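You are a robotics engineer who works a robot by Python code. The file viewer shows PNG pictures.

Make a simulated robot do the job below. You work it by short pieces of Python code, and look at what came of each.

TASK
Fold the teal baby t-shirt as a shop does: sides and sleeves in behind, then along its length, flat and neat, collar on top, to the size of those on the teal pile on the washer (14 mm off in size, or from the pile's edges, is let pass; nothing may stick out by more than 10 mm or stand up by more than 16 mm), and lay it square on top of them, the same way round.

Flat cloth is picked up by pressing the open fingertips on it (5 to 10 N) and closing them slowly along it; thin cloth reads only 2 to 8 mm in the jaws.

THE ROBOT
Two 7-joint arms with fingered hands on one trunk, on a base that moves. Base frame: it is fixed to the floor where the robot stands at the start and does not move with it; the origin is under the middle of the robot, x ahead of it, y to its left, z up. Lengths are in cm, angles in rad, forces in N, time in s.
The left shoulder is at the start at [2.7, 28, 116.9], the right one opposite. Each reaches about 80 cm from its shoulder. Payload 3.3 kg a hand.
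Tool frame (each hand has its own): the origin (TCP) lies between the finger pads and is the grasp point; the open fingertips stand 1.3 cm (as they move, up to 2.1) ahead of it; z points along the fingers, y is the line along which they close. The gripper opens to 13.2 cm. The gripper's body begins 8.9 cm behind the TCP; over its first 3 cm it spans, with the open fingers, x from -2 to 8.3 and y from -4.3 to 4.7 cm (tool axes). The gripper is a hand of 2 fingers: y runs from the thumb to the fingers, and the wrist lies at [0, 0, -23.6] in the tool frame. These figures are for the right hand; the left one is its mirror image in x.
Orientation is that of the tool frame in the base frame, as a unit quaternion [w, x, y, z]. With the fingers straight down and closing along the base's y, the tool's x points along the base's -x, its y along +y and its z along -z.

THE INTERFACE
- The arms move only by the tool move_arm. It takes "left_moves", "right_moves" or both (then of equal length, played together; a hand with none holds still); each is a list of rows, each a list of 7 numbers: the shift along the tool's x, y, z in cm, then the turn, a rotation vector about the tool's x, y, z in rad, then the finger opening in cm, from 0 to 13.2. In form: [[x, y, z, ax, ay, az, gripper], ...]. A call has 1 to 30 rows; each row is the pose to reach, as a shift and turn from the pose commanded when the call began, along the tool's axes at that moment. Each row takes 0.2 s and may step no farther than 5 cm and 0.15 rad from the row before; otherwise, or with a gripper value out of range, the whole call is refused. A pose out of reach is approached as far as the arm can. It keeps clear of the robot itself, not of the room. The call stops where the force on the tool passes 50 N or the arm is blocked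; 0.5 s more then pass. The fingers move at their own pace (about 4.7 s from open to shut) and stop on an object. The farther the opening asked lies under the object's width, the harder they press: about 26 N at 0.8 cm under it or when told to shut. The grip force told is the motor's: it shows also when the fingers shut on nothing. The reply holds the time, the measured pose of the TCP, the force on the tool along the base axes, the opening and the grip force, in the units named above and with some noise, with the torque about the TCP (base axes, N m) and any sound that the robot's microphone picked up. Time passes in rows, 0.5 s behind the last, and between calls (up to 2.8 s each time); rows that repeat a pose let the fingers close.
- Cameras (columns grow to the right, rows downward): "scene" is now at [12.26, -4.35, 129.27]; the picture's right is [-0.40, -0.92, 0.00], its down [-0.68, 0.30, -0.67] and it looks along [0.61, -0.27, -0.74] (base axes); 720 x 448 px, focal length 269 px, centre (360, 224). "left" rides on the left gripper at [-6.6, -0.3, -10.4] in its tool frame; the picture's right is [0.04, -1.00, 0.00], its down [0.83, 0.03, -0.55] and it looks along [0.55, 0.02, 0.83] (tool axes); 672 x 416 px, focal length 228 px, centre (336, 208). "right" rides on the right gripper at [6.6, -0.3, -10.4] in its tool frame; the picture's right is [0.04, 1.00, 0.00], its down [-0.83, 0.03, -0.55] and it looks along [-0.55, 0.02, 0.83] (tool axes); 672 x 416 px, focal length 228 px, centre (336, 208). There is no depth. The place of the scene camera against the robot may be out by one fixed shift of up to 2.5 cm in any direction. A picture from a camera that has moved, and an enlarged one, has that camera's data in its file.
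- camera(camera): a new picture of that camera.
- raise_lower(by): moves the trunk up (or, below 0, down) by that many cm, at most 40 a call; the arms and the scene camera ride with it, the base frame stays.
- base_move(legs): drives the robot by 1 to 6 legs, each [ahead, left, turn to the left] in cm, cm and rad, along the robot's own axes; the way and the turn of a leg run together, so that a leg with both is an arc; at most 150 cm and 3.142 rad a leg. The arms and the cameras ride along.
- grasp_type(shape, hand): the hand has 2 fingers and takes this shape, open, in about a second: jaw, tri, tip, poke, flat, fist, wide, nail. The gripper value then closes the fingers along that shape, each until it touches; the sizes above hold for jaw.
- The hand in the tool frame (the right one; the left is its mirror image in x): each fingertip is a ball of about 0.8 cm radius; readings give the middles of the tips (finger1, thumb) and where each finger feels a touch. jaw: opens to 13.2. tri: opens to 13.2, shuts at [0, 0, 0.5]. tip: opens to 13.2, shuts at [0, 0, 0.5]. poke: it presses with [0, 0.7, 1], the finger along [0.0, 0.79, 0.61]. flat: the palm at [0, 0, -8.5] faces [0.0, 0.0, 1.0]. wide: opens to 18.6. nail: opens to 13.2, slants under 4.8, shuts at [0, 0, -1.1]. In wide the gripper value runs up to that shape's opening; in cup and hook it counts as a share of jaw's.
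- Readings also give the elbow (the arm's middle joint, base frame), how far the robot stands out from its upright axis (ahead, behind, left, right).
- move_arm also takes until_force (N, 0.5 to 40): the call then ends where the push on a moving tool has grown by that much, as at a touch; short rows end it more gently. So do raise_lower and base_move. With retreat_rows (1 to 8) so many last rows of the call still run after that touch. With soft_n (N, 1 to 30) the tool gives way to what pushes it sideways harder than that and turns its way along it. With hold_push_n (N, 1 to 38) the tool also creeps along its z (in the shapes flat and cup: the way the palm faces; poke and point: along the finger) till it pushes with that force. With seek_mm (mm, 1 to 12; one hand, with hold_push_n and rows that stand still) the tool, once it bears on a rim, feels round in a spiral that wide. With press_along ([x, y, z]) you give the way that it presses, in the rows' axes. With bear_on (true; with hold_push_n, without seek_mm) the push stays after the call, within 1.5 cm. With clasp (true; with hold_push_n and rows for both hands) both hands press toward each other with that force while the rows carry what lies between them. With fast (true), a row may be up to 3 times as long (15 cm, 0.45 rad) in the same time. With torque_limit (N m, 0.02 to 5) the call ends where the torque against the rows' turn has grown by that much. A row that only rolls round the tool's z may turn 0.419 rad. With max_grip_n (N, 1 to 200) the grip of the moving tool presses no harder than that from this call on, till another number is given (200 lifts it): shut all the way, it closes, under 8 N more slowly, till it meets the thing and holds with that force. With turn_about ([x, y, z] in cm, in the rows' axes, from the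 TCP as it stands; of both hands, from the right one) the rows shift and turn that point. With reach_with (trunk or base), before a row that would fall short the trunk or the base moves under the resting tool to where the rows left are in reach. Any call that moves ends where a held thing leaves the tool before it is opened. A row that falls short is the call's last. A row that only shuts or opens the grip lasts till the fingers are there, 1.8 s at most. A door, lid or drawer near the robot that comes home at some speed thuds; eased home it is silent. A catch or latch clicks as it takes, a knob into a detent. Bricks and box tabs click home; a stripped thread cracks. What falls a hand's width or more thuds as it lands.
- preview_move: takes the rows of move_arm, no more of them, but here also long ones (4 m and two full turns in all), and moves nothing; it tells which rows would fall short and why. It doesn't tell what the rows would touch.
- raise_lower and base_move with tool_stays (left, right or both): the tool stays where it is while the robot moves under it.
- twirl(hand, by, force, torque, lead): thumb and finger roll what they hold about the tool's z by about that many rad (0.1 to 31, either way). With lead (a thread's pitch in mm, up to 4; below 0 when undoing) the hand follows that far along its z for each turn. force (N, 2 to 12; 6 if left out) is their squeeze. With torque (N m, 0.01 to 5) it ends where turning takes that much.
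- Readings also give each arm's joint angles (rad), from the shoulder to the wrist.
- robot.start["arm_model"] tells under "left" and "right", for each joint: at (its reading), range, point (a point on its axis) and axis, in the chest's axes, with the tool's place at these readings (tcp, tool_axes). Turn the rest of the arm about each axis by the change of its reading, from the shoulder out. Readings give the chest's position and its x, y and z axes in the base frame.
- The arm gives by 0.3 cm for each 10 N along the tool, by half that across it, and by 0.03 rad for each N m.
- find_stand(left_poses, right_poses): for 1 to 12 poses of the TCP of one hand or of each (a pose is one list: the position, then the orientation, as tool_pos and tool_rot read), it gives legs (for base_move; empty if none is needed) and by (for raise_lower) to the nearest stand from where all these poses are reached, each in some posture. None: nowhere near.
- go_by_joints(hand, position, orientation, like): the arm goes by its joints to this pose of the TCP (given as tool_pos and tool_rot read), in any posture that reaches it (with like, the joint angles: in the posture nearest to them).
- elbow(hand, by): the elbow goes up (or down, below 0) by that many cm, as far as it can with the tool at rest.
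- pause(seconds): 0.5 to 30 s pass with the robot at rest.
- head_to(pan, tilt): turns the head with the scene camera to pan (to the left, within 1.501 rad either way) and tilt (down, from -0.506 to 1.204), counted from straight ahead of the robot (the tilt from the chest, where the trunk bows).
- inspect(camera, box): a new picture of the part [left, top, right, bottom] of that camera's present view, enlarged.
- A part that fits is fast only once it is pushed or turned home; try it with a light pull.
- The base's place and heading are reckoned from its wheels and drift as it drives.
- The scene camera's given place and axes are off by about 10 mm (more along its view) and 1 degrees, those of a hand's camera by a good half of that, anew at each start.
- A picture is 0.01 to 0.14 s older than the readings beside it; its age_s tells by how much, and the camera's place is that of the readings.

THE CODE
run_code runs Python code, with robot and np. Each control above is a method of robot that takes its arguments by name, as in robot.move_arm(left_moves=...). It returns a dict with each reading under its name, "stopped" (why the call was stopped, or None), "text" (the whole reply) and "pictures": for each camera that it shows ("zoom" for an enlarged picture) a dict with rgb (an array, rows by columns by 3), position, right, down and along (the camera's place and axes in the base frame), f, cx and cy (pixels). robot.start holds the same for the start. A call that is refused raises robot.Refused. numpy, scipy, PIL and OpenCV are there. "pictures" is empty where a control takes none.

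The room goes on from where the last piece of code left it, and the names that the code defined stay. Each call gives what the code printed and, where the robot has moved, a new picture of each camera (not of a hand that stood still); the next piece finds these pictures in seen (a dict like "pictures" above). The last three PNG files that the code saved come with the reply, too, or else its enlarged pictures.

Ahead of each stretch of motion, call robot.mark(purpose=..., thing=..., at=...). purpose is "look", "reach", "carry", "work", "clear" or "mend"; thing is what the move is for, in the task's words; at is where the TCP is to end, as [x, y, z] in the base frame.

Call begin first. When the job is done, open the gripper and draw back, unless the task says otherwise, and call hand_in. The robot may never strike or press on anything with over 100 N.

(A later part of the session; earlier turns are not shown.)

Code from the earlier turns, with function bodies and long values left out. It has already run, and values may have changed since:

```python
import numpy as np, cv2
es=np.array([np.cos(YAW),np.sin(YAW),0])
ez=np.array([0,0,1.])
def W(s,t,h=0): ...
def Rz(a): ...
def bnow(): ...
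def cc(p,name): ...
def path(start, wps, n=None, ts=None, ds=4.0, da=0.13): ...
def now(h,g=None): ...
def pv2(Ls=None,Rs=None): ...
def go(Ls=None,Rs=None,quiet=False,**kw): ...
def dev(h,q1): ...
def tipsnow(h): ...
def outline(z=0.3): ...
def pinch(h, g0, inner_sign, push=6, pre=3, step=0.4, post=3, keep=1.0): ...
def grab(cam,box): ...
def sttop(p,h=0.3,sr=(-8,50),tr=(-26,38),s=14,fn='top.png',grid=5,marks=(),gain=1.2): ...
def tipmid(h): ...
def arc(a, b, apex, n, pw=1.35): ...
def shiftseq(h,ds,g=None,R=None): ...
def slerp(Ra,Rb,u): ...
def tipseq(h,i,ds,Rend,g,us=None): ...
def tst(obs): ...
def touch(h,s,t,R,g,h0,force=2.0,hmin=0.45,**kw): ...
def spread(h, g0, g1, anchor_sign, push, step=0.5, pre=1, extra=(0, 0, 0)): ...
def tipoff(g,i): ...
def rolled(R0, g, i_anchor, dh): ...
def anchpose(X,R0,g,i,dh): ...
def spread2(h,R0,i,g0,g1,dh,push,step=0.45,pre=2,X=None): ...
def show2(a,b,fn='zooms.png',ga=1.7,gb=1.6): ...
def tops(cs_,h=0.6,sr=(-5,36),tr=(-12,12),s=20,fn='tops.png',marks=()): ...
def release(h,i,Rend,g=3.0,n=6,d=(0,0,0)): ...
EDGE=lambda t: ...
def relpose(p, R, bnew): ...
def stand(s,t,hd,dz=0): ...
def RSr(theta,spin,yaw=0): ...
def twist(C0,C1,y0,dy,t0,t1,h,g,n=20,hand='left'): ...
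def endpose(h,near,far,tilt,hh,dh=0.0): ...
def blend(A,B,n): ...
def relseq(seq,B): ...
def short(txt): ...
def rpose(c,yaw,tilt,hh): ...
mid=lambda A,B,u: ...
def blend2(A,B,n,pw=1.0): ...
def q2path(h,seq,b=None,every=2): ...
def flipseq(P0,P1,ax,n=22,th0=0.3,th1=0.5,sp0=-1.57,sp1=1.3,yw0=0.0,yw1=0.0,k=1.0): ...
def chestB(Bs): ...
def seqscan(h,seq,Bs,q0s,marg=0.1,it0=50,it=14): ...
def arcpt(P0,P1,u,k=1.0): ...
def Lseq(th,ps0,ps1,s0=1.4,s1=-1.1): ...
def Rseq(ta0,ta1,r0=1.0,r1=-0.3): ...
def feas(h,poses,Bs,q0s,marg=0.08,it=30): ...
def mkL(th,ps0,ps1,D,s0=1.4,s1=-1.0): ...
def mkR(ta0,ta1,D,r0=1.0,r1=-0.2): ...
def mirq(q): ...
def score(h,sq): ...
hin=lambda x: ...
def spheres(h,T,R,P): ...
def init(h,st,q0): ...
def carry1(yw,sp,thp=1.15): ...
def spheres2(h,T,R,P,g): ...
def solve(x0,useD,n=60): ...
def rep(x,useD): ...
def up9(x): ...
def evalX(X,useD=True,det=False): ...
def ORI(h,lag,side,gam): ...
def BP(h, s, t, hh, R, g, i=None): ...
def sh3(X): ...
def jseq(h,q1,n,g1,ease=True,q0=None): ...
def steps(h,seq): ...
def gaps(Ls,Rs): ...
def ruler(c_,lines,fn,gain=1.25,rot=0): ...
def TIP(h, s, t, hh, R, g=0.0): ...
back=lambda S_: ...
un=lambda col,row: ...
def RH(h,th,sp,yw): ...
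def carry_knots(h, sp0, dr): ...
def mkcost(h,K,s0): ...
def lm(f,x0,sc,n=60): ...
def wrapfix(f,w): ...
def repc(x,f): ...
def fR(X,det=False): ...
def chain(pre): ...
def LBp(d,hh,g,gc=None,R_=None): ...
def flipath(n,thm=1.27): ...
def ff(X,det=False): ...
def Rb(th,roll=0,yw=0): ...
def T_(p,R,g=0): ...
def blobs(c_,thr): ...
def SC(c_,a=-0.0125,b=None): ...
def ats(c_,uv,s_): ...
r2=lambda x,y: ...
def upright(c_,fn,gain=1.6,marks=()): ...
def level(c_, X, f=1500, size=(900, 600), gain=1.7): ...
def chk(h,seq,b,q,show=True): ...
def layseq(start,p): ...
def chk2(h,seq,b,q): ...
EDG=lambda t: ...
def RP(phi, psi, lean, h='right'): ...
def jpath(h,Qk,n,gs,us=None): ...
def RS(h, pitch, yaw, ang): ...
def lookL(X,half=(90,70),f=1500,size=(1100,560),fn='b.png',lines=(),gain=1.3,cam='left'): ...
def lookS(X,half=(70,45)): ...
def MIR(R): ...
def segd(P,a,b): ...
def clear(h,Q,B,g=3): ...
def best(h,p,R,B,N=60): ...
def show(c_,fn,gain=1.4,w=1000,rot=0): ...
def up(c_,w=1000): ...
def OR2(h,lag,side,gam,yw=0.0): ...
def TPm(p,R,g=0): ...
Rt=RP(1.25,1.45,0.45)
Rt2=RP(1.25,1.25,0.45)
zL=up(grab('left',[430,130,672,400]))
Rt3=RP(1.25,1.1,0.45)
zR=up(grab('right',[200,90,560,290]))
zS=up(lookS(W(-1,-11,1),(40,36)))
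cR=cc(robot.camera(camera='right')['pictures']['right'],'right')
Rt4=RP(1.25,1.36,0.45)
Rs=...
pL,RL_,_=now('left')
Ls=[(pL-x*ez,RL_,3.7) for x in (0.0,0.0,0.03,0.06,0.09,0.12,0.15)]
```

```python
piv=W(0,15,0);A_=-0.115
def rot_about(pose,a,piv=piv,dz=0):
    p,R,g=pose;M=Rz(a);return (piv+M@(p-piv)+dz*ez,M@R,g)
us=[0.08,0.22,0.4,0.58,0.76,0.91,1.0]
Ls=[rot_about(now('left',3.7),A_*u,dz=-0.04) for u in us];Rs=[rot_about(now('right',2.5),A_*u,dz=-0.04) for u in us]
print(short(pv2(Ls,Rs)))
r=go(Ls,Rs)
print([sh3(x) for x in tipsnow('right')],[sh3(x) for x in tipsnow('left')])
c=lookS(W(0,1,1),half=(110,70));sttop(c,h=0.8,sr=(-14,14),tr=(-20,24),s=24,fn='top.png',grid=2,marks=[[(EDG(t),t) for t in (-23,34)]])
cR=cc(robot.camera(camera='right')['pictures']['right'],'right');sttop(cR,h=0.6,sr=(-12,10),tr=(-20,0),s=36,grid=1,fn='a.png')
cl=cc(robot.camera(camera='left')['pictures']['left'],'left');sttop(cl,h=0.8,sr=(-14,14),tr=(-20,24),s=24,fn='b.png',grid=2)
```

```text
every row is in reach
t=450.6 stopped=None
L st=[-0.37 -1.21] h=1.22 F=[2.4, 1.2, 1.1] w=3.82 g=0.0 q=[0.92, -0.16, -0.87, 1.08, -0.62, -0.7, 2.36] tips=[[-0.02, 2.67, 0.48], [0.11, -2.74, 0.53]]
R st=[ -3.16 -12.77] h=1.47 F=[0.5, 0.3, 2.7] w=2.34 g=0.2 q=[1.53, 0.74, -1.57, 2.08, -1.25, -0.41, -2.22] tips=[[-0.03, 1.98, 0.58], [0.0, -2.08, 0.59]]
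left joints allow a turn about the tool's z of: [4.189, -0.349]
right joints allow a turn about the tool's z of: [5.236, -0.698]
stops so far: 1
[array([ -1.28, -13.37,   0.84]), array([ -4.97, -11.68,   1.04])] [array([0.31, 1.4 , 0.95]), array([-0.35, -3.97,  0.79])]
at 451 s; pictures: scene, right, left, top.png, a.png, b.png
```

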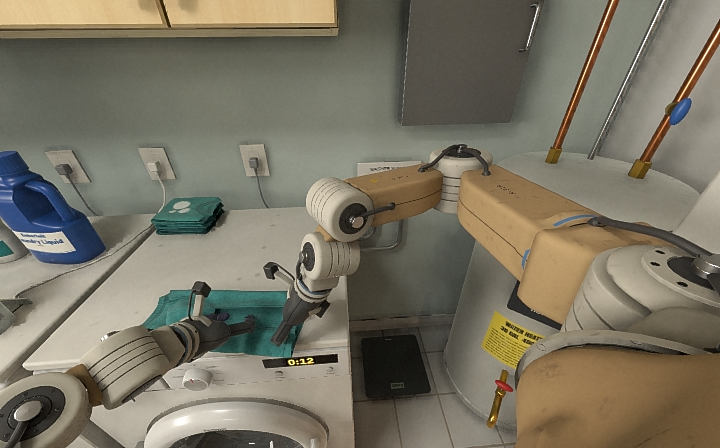

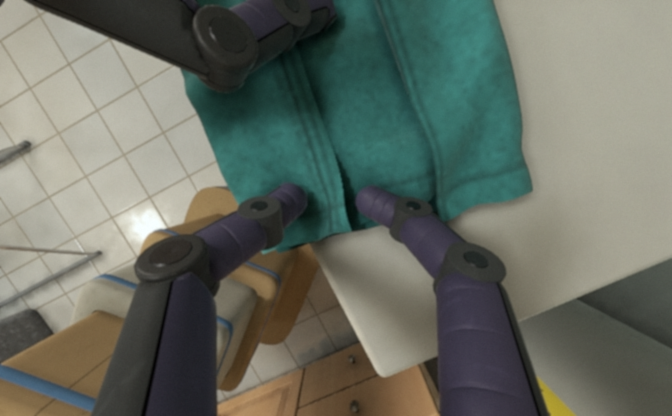

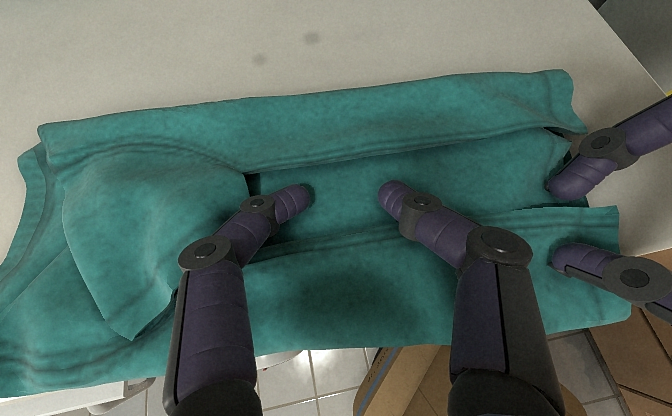

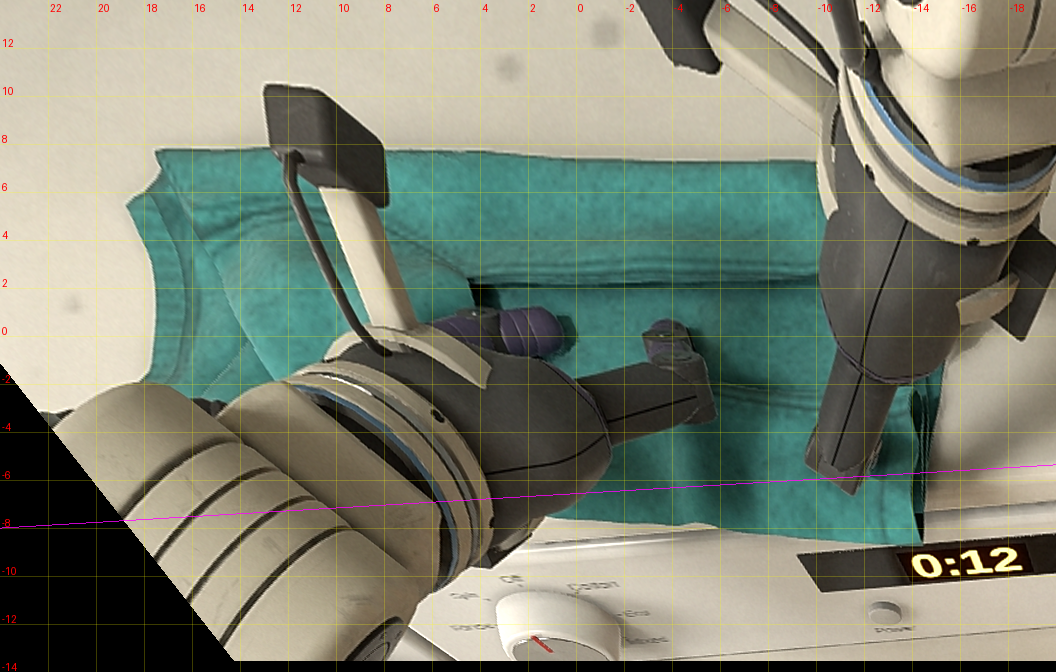

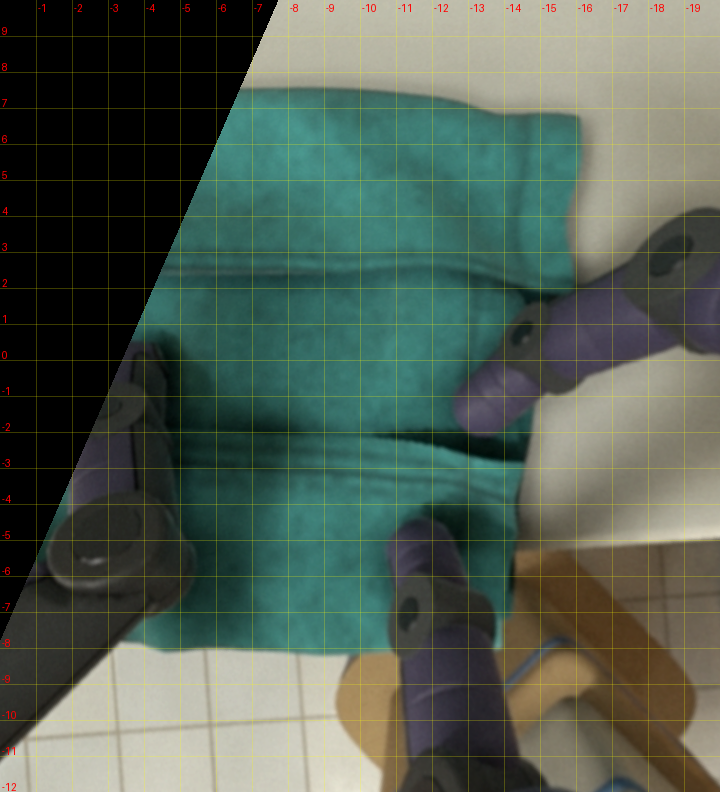

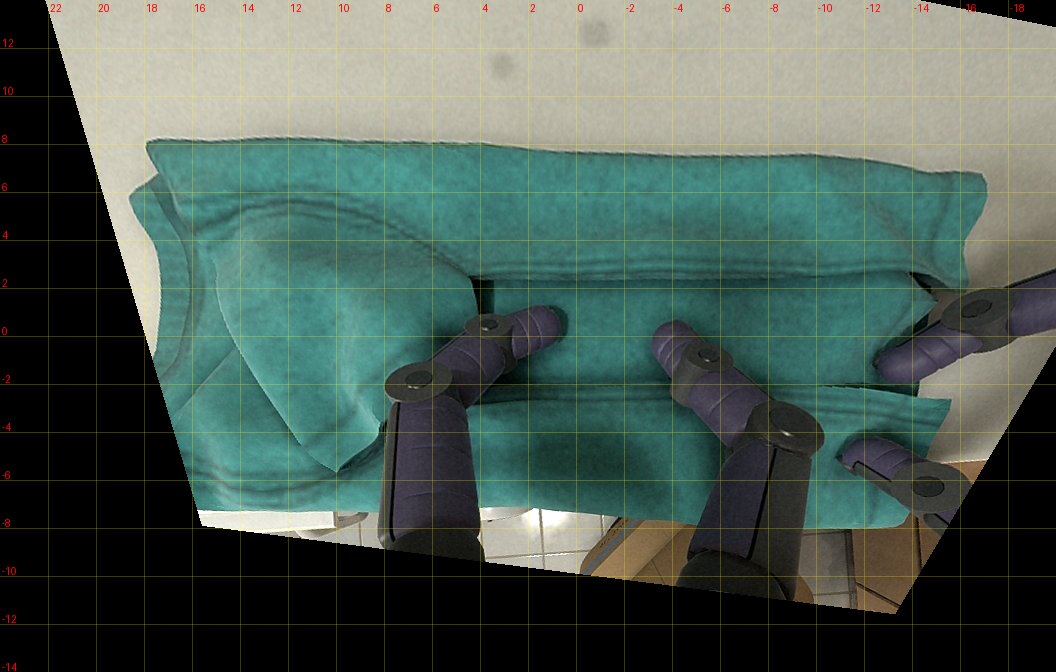

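```python
Rl0=OR2('left',0.12,0.25,1.7);Re=OR2('right',0.78,0.2,0.45,0.0)
pR,RR_,_=now('right');pL,RL_,_=now('left')
n=20
Rs=[(pR+0.6*ez,RR_,2.5),(pR+1.7*ez,RR_,2.5)]
Rs+=path(Rs[-1],[T_((-1.5,-15.5,5.5),slerp(RR_,Re,0.35),2.8),BP('right',1.5,-19.0,2.0,Re,3.2)],n=n-2,ts=[0.4,1])
Ls=[(pL+0.6*ez,RL_,3.7),(pL+1.8*ez-0.3*es,RL_,3.7)]
Ls+=path(Ls[-1],[T_((-6.5,-3.5,5.5),slerp(RL_,Rl0,0.3),3.7),T_((-11.8,-8.5,3.5),slerp(RL_,Rl0,0.7),3.6),BP('left',-11.3,-12.9,-1.7,Rl0,3.4)],n=n-2,ts=[0.33,0.68,1])
gp=gaps(Ls,Rs);print(gp,steps('right',Rs),steps('left',Ls),short(pv2(Ls,Rs)))
print(q2path('right',Rs)[-1].round(2),q2path('left',Ls)[-1].round(2),[x.min().round(1) for x in clear('left',q2path('left',Ls),bnow())])
```

```text
(array([ 5.4,  5.4,  5.3,  5.5,  5.8,  6.4,  6.6,  7. ,  7.6,  8.3,  9.3,
       10.3, 10.8, 11. , 11. , 11.1, 11.2, 11.2, 11.2, 11. ]), {'left': array([0.6, 1.8, 2.4, 2.9, 3.3, 3.5, 3.6, 3.5, 3.4, 3.6, 3.9, 4.3, 4.7,
       4.9, 4.8, 4.8, 4.6, 4.4, 4. , 3.4]), 'right': array([0.6, 1.7, 2.2, 2.7, 3.1, 3.5, 3.7, 3.9, 3.9, 3.8, 3.7, 3.5, 3.4,
       3.2, 3. , 2.7, 2.4, 2. , 1.5, 1. ])}) (np.float64(1.1), np.float64(0.091)) (np.float64(1.41), np.float64(0.095)) every row is in reach
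[ 1.35  1.04 -1.54  2.38 -1.06 -0.94 -0.91] [ 0.87  0.15 -1.87  1.67  0.56 -0.56  0.97] [np.float64(38.7), np.float64(5.1), np.float64(2.4)]
at 451 s; pictures: scene
```

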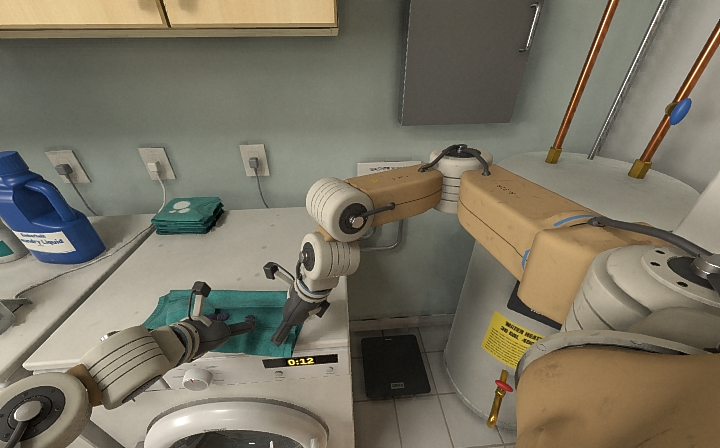

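```python
robot.mark(purpose='reach',thing='teal t-shirt: hem corners',at=[float(x) for x in Ls[-1][0]])
r=go(Ls,Rs)
print([sh3(x) for x in tipsnow('right')],[sh3(x) for x in tipsnow('left')])
zL=up(grab('left',[240,60,440,260]));ruler(zL,[[X] for X in tipsnow('left')],'a.png',1.4)
zR=up(grab('right',[200,40,470,330]));ruler(zR,[],'b.png',1.5)
zS=up(lookS(W(-2,-12,1),(46,44)));ruler(zS,[[X] for X in tipsnow('left')],'c.png',1.4)
```

```text
t=455.1 stopped=None
L st=[-11.15 -12.48] h=0.86 F=[1.9, 2.0, -1.6] w=3.29 g=0.1 q=[0.86, 0.16, -1.85, 1.7, 0.56, -0.56, 0.94] tips=[[-0.02, 2.54, 0.59], [0.05, -2.53, 0.52]]
R st=[  1.8  -17.67] h=3.93 F=[0.1, 0.0, 0.6] w=3.19 g=0.0 q=[1.45, 1.01, -1.65, 2.4, -1.09, -0.95, -0.82] tips=[[-0.06, 2.29, 0.55], [0.01, -2.49, 0.48]]
left joints allow a turn about the tool's z of: [4.538, -2.793]
right joints allow a turn about the tool's z of: [3.84, -2.094]
stops so far: 1
[array([  1.52, -18.91,   1.95]), array([  2.52, -15.68,   5.33])] [array([ -9.95, -12.3 ,   3.17]), array([-11.28, -12.81,  -1.7 ])]
at 455 s; pictures: scene, right, left, a.png, b.png, c.png
```

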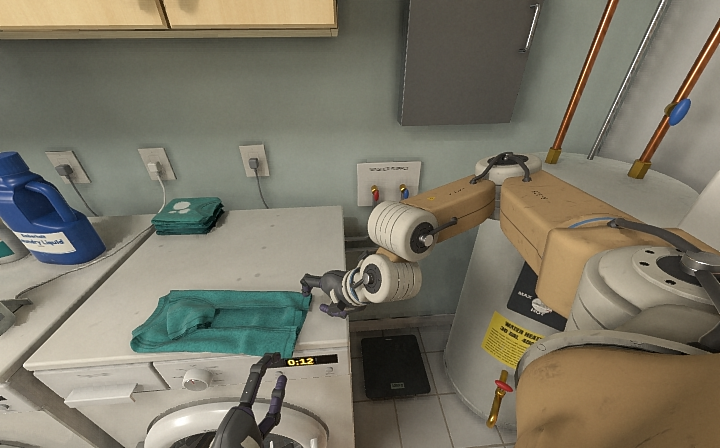

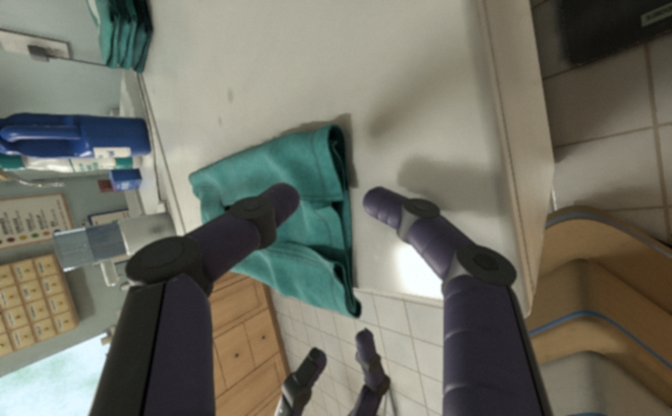

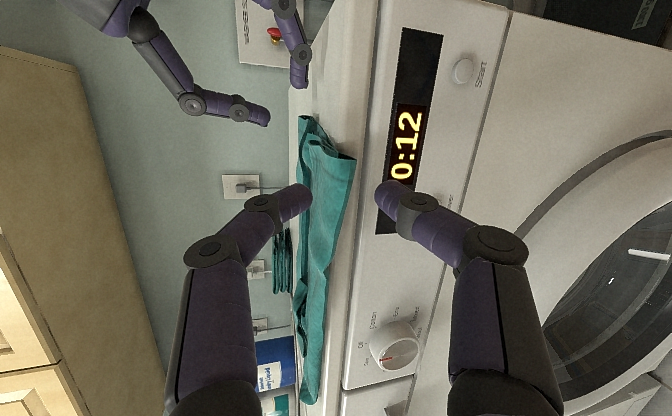

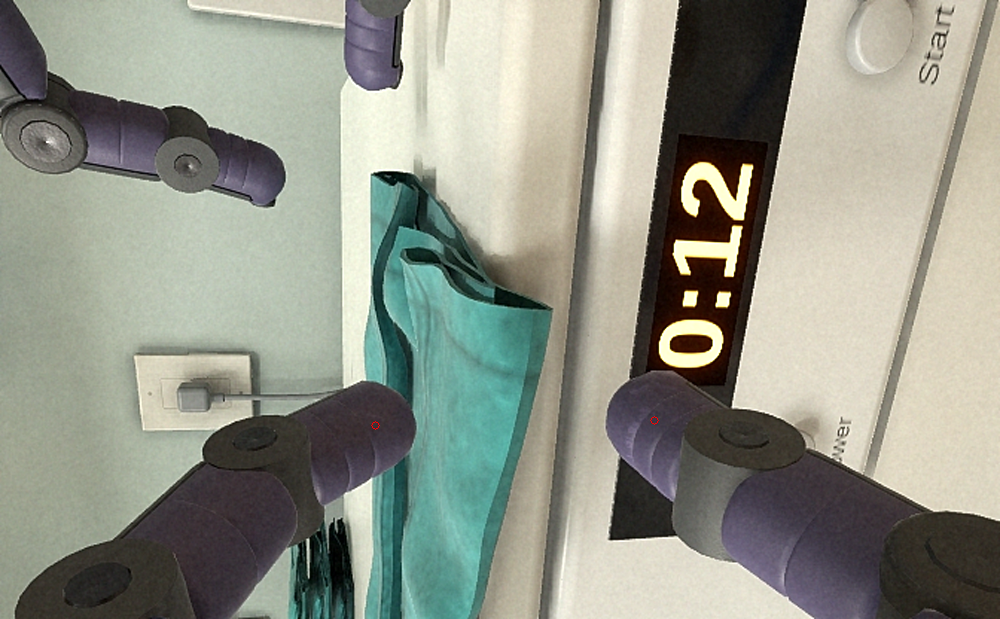

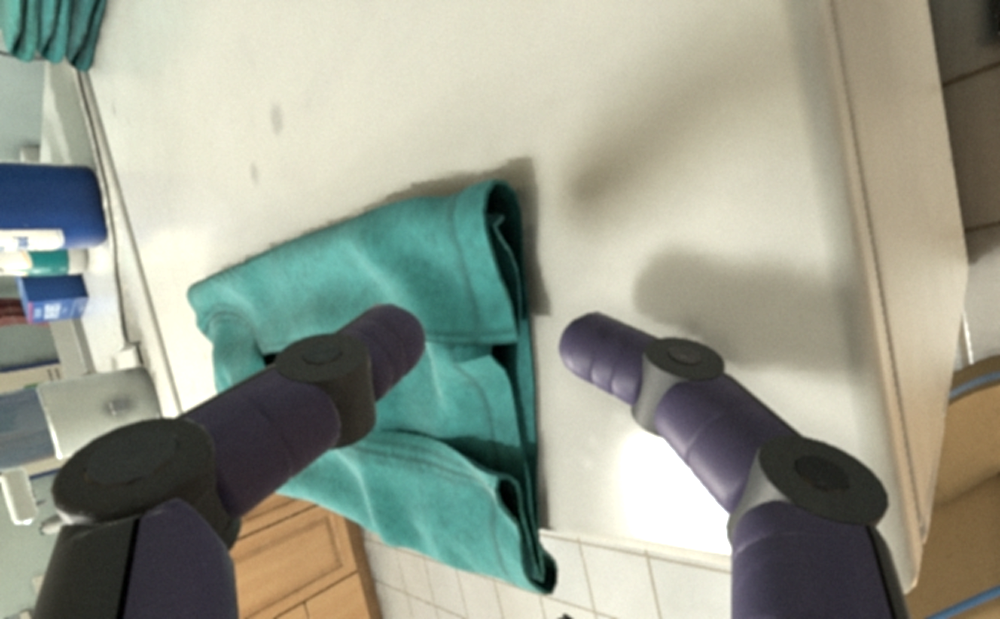

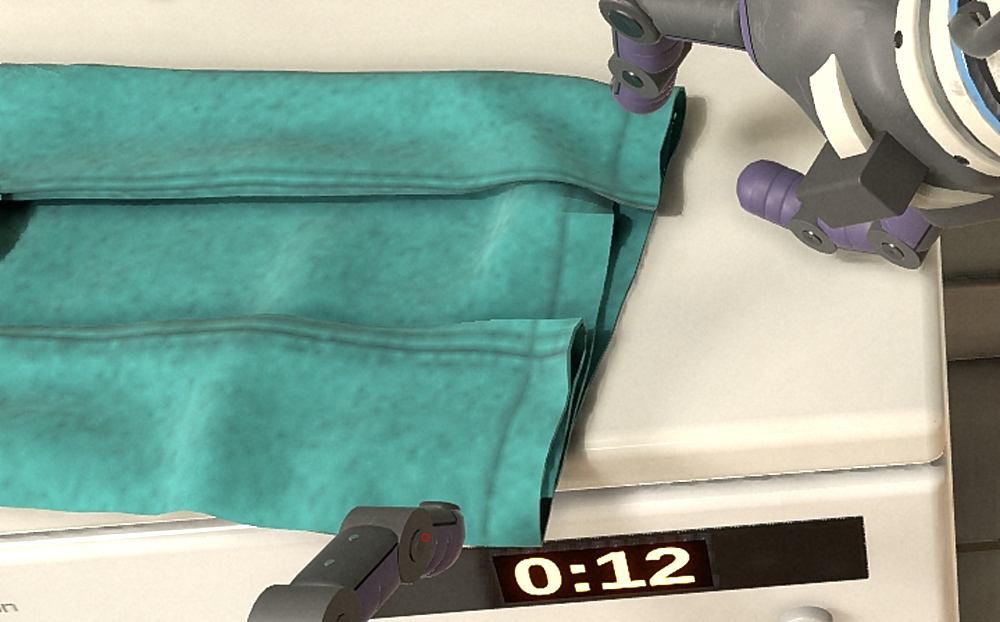

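```python
print('corner',tst([(zL,551,309),(zR,548,593),(zS,543,546)]),tst([(zL,551,309),(zR,548,593)]),tst([(zL,551,309),(zS,543,546)]))
print('inner fold',tst([(zL,496,288),(zR,541,543),(zS,553,497)]))
print('flap seam',tst([(zL,404,249),(zR,500,474),(zS,578,319)]))
print('far corner',tst([(zL,373,173),(zR,497,181),(zS,679,87)]))
c=lookS(W(0,1,1),half=(105,60));sttop(c,h=0.8,sr=(-14,14),tr=(-20,24),s=24,fn='top.png',grid=2,marks=[[(EDG(t),t) for t in (-23,34)]])
c=up(c,1100);ruler(c,[],'c.png',1.3)
zL2=lookL(W(-4,5,1),half=(60,200),f=900,size=(1200,330),fn='a.png')
```

```text
corner (array([ -8.19, -14.08,  -0.39]), array([0.23, 0.28, 0.19])) (array([ -8.32, -13.96,  -0.44]), array([0.22, 0.22])) (array([ -7.86, -14.07,  -0.77]), array([0.06, 0.06]))
inner fold (array([ -6.41, -14.09,  -0.19]), array([0.25, 0.26, 0.38]))
flap seam (array([ -2.7 , -14.37,   1.62]), array([0.01, 0.05, 0.04]))
far corner (array([  6.23, -15.81,   1.31]), array([0.22, 0.26, 0.1 ]))
at 455 s; pictures: top.png, c.png, a.png
```

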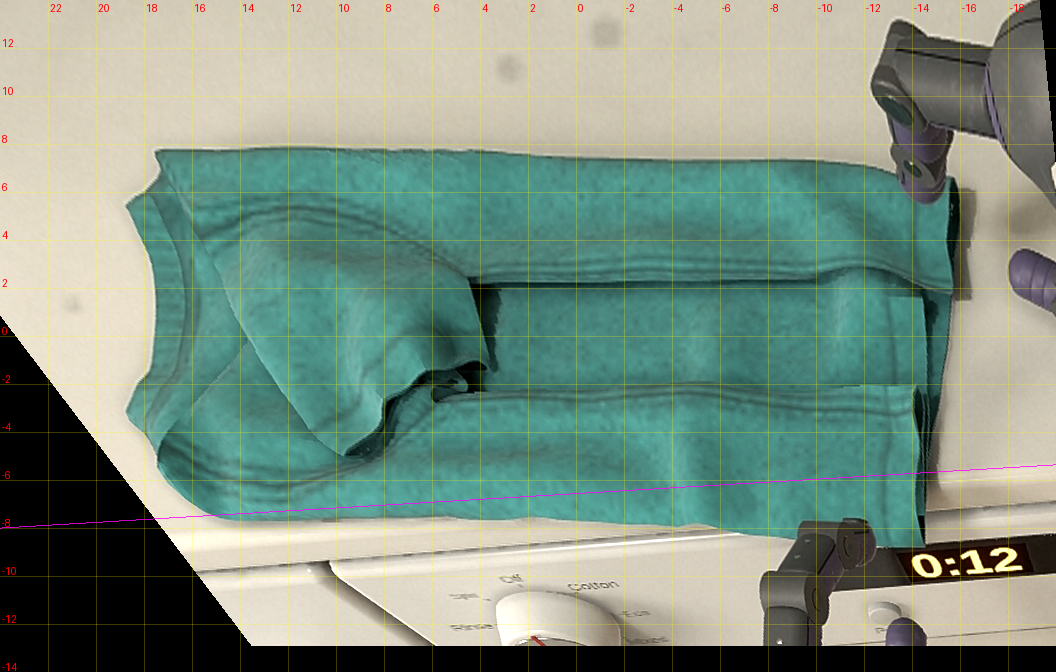

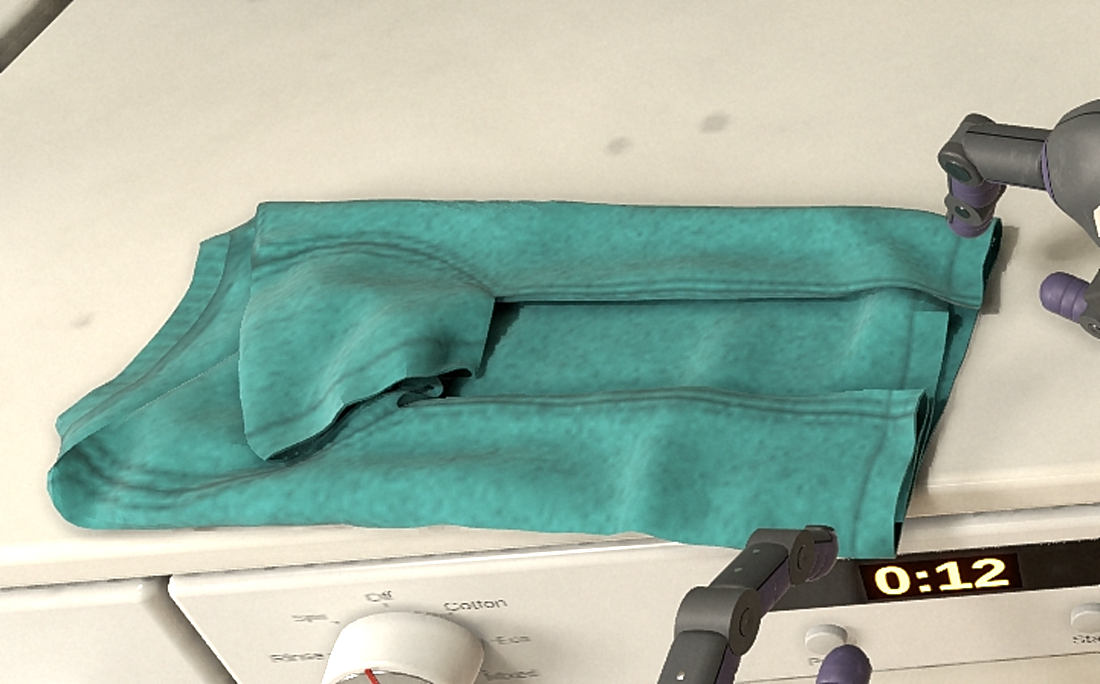

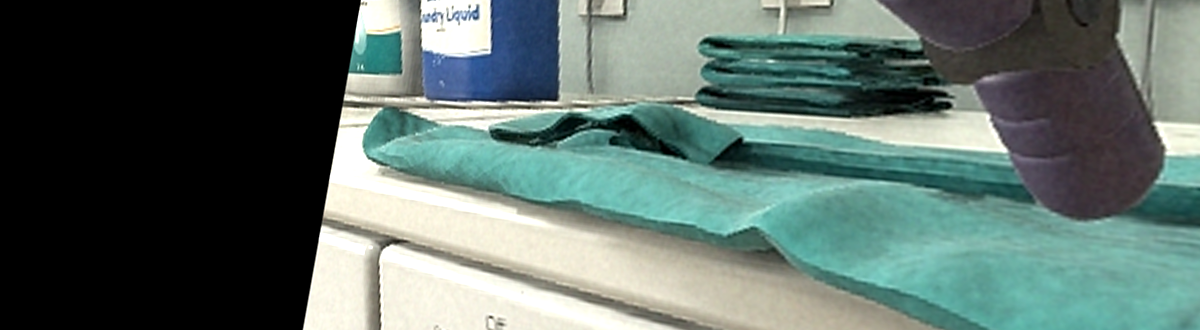

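```python
zL2=lookL(W(-2,7,1.5),half=(30,50),f=2600,size=(1200,500),fn='a.png',gain=1.5)
zS2=up(lookS(W(-2,7,1.5),(26,16)));ruler(zS2,[],'c.png',1.5)
print(sh3(zL2['position']))
```

```text
[-21.97 -17.21   4.54]
at 455 s; pictures: a.png, c.png
```

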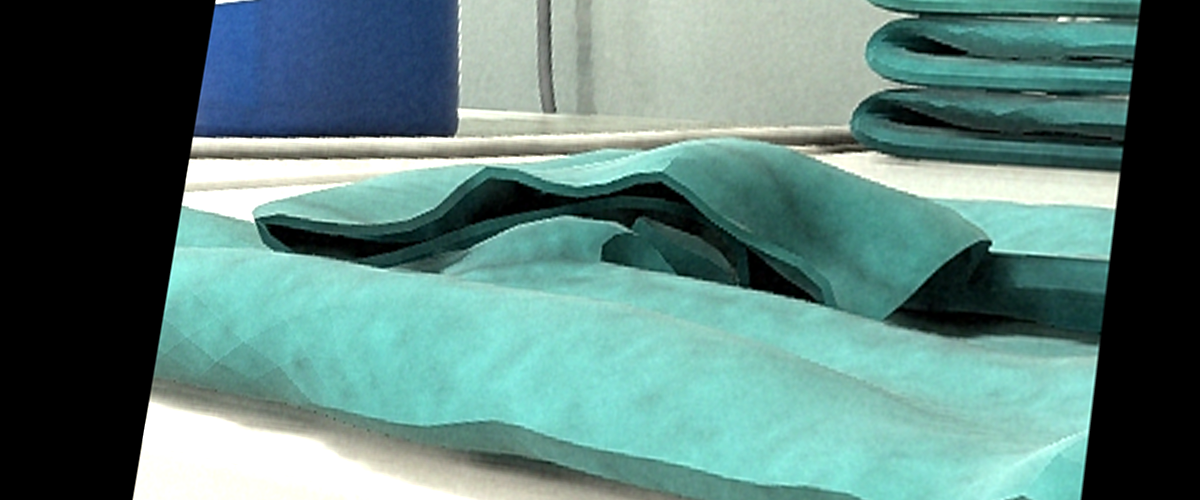

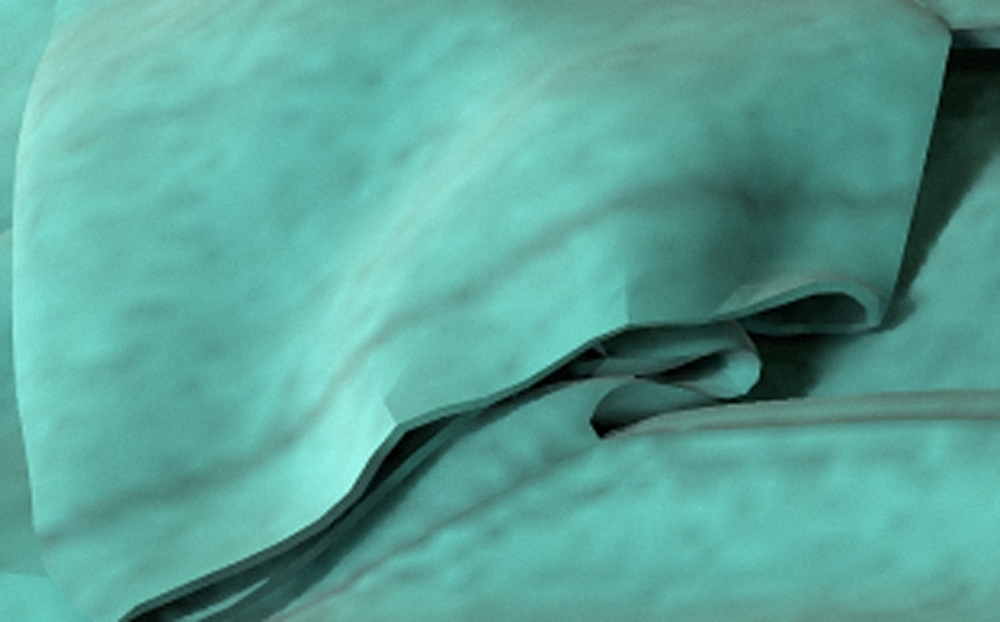

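```python
Rl0=OR2('left',0.12,0.3,1.7)
wp=[(-9.7,-12.9,-2.0,3.5),(-8.2,-12.95,-2.15,3.5),(-7.3,-13.0,-2.1,3.5),(-7.15,-13,-1.5,3.3),(-7.1,-13,-0.8,3.0),(-7.0,-13,-0.1,2.6),(-6.75,-13,0.5,2.2),(-6.5,-13,0.9,2.0)]
Ls=[BP('left',s_,t_,h_,Rl0,g_) for s_,t_,h_,g_ in wp]
print(steps('left',Ls),gaps(Ls,[now('right')]*len(Ls))[0],short(pv2(Ls)))
robot.mark(purpose='reach',thing='teal t-shirt: near hem corner',at=[float(x) for x in Ls[-1][0]])
r=go(Ls,None,until_force=4.0);print([sh3(X) for X in tipsnow('left')])
zL=up(grab('left',[260,110,420,250]));ruler(zL,[[X] for X in tipsnow('left')],'a.png',1.4)
zR=up(grab('right',[260,200,420,350]));ruler(zR,[],'b.png',1.5)
zS=up(lookS(W(-4,-12,1),(36,30)));ruler(zS,[],'c.png',1.4)
```

```text
(np.float64(1.78), np.float64(0.045)) [9.6 8.3 7.4 7.2 7.2 7.1 6.9 6.7] every row is in reach
t=458.1 stopped=None
L st=[ -6.43 -12.79] h=2.77 F=[2.3, 2.2, -1.9] w=2.05 g=0.0 q=[0.95, 0.06, -1.75, 1.59, 0.33, -0.61, 1.12] tips=[[-0.01, 1.7, 0.46], [-0.03, -1.8, 0.43]]
R st=[  1.79 -17.7 ] h=3.90 F=[0.1, -0.1, 0.5] w=3.19 g=0.1 q=[1.46, 1.01, -1.65, 2.4, -1.1, -0.94, -0.81] tips=[[-0.06, 2.29, 0.55], [0.01, -2.49, 0.48]]
left joints allow a turn about the tool's z of: [5.061, -2.443]
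stops so far: 1
[array([ -5.5 , -12.67,   4.26]), array([ -6.55, -13.1 ,   0.95])]
at 458 s; pictures: scene, left, a.png, b.png, c.png
```

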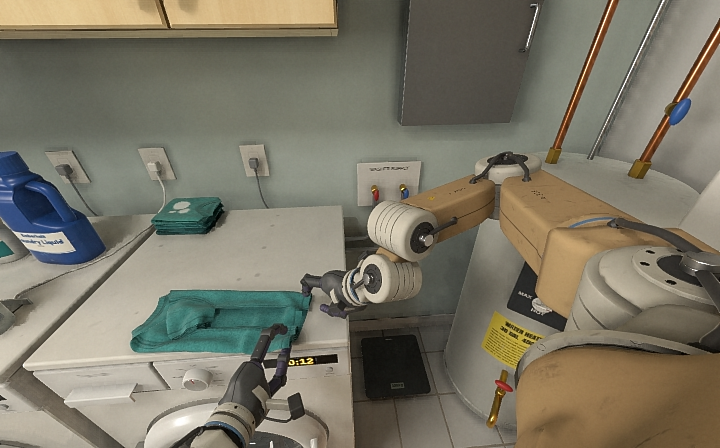

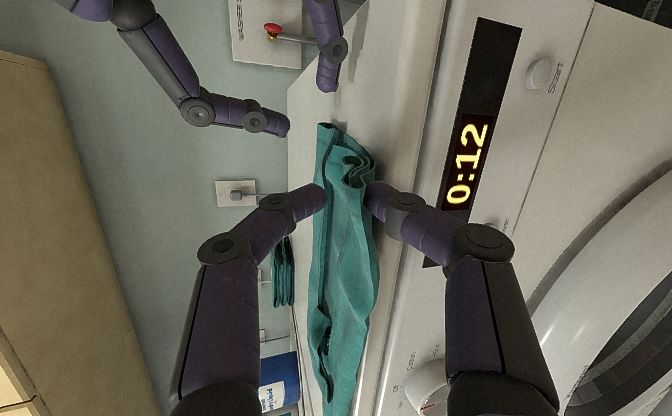

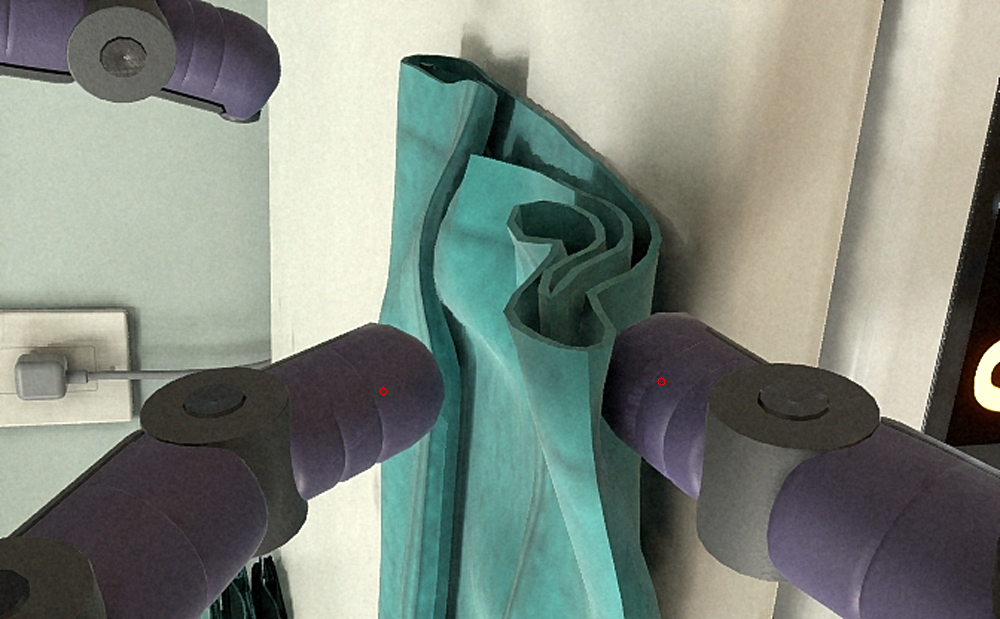

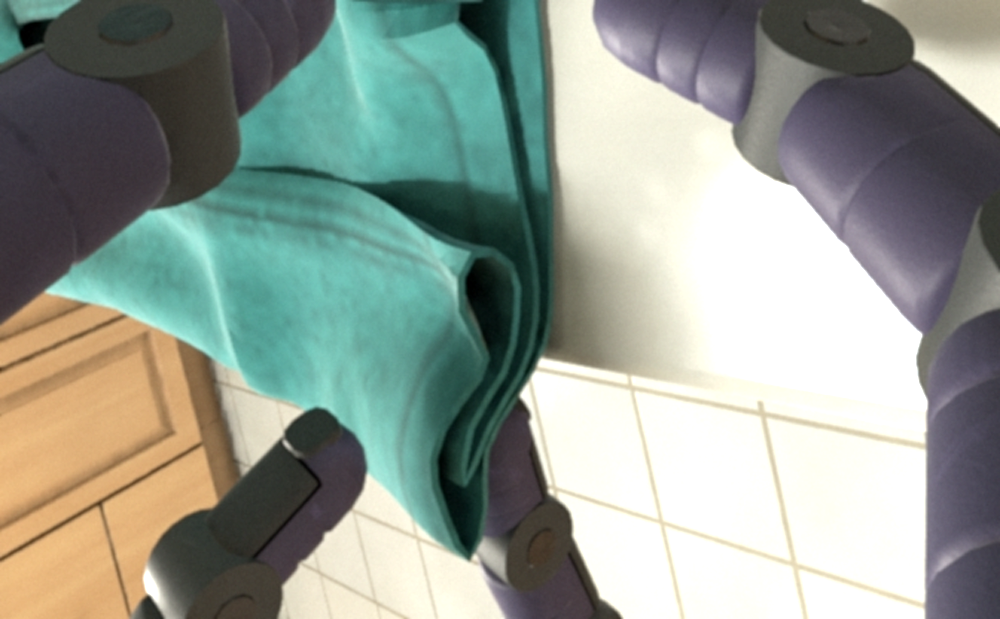

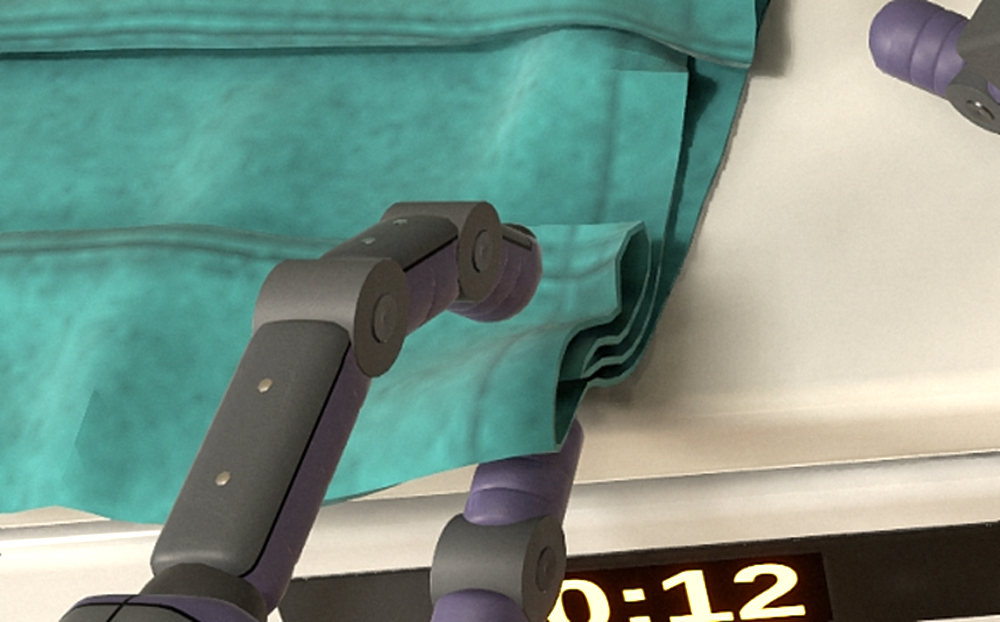

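```python
Rl0b=OR2('left',0.14,0.38,1.7)
Ls=[BP('left',-6.5,-13,0.95,slerp(Rl0,Rl0b,a_),g_)[:2]+(gc,) for a_,g_,gc in [(0.3,1.7,1.6),(0.6,1.3,1.25),(1,0.9,0),(1,0.5,0),(1,0.25,0),(1,0.2,0),(1,0.2,0),(1,0.2,0)]]
robot.mark(purpose='work',thing='teal t-shirt: pinch the near hem corner',at=[float(x) for x in Ls[-1][0]])
r=go(Ls,None,max_grip_n=18);print([sh3(X) for X in tipsnow('left')],np.linalg.norm(np.subtract(*tipsnow('left'))))
zL=up(grab('left',[260,110,420,250]));ruler(zL,[],'a.png',1.4)
zR=up(grab('right',[260,200,420,350]));ruler(zR,[],'b.png',1.5)
```

```text
t=460.2 stopped=None
L st=[ -6.54 -12.73] h=2.03 F=[2.0, 2.0, -1.6] w=0.00 g=17.6 q=[0.96, 0.06, -1.69, 1.6, 0.17, -0.65, 1.21] tips=[[-0.06, 0.9, 0.67], [0.0, -0.81, 0.59]]
R st=[  1.78 -17.68] h=3.92 F=[0.0, 0.0, 0.4] w=3.19 g=0.1 q=[1.46, 1.01, -1.65, 2.4, -1.1, -0.94, -0.81] tips=[[-0.06, 2.29, 0.55], [0.01, -2.49, 0.48]]
left_mean force: [2.02, 2.06, -1.64]
right_mean force: [0.07, -0.03, 0.46]
left joints allow a turn about the tool's z of: [2.443, -2.094]
stops so far: 1
[array([ -5.6 , -12.78,   2.64]), array([ -6.3 , -12.93,   1.08])] 1.712921480979195
at 460 s; pictures: scene, left, a.png, b.png
```

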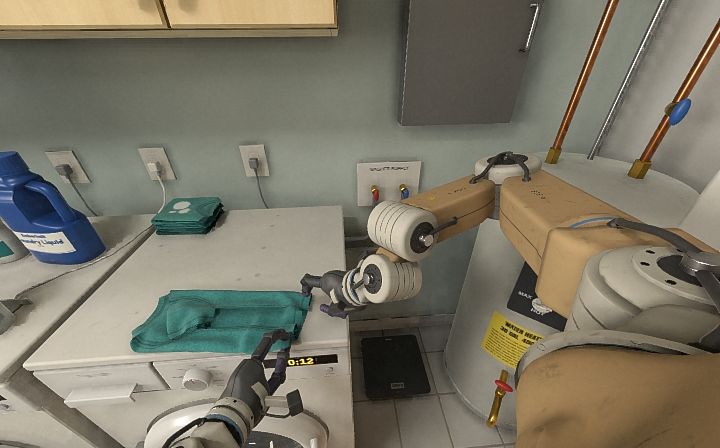

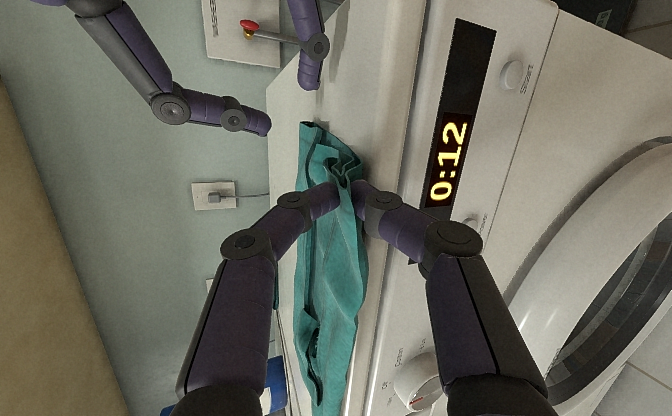

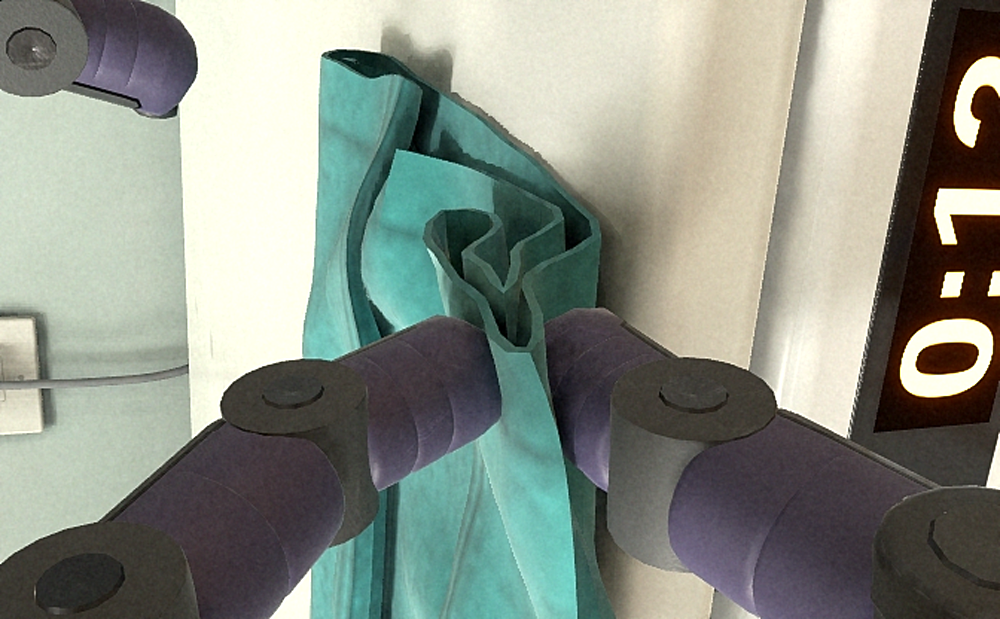

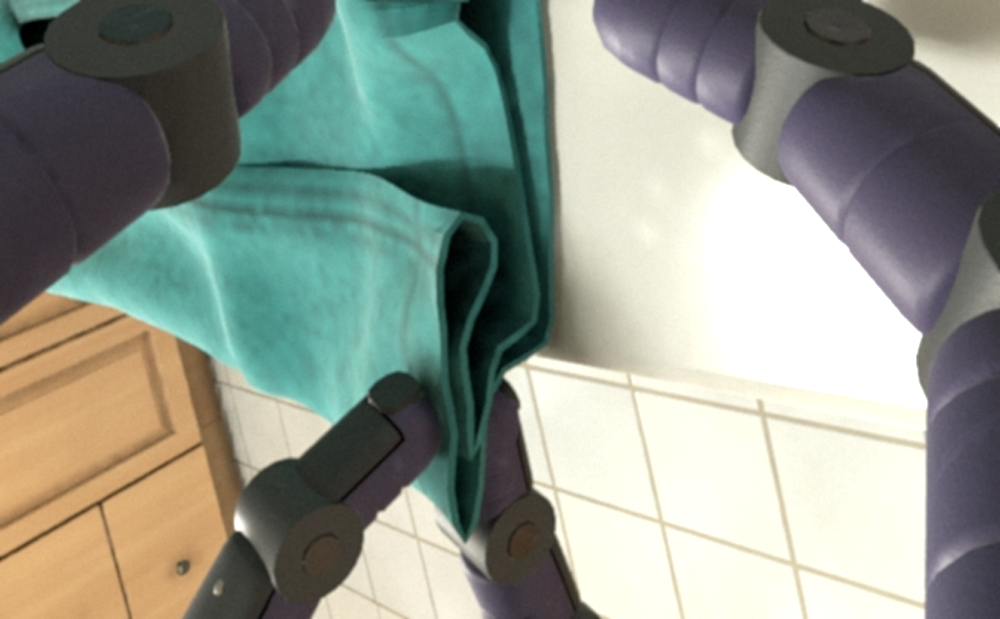

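```python
Rl1=OR2('left',0.45,0.38,1.72)
Ls=path(now('left',0),[TIP('left',-5.6,-12.5,3.8,slerp(Rl0b,Rl1,0.5)),TIP('left',-4.7,-11.4,6.1,Rl1)],n=6)
Re=OR2('right',0.76,0.2,0.42,0.0)
Rs=path(now('right',3.2),[BP('right',1.3,-17.8,1.3,Re,3.4)],n=6)
print(gaps(Ls,Rs),short(pv2(Ls,Rs)))
robot.mark(purpose='work',thing='teal t-shirt: raise the hem',at=[float(x) for x in Ls[-1][0]])
r=go(Ls,Rs);print(tipmid('left'),[sh3(X) for X in tipsnow('right')])
zL=up(grab('left',[270,60,470,250]));ruler(zL,[],'a.png',1.4)
zR=up(grab('right',[220,90,440,340]));ruler(zR,[],'b.png',1.5)
zS=up(lookS(W(0,-10,2),(50,40)));ruler(zS,[],'c.png',1.4)
```

```text
(array([7.1, 6.8, 6.4, 6. , 5.6, 5.3]), {'left': array([0.8, 1.4, 2.1, 2.8, 3.5, 4.1]), 'right': array([0.9, 0.8, 0.6, 0.5, 0.4, 0.3])}) every row is in reach
t=462.2 stopped=None
L st=[ -5.34 -11.25] h=6.16 F=[2.7, 2.3, -1.8] w=0.00 g=18.5 q=[0.96, 0.13, -1.5, 1.6, -0.01, -0.44, 1.5] tips=[[-0.06, 0.9, 0.67], [0.0, -0.81, 0.59]]
R st=[  1.6  -16.48] h=3.33 F=[0.0, 0.1, 0.6] w=3.44 g=0.1 q=[1.37, 1.05, -1.61, 2.35, -0.9, -0.93, -1.03] tips=[[-0.01, 2.48, 0.53], [-0.04, -2.54, 0.43]]
left joints allow a turn about the tool's z of: [5.411, -2.094]
right joints allow a turn about the tool's z of: [4.014, -1.92]
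stops so far: 1
[ -4.75249151 -11.44031604   6.04261401] [array([  1.31, -17.83,   1.2 ]), array([  2.24, -14.49,   4.84])]
at 463 s; pictures: scene, right, left, a.png, b.png, c.png
```

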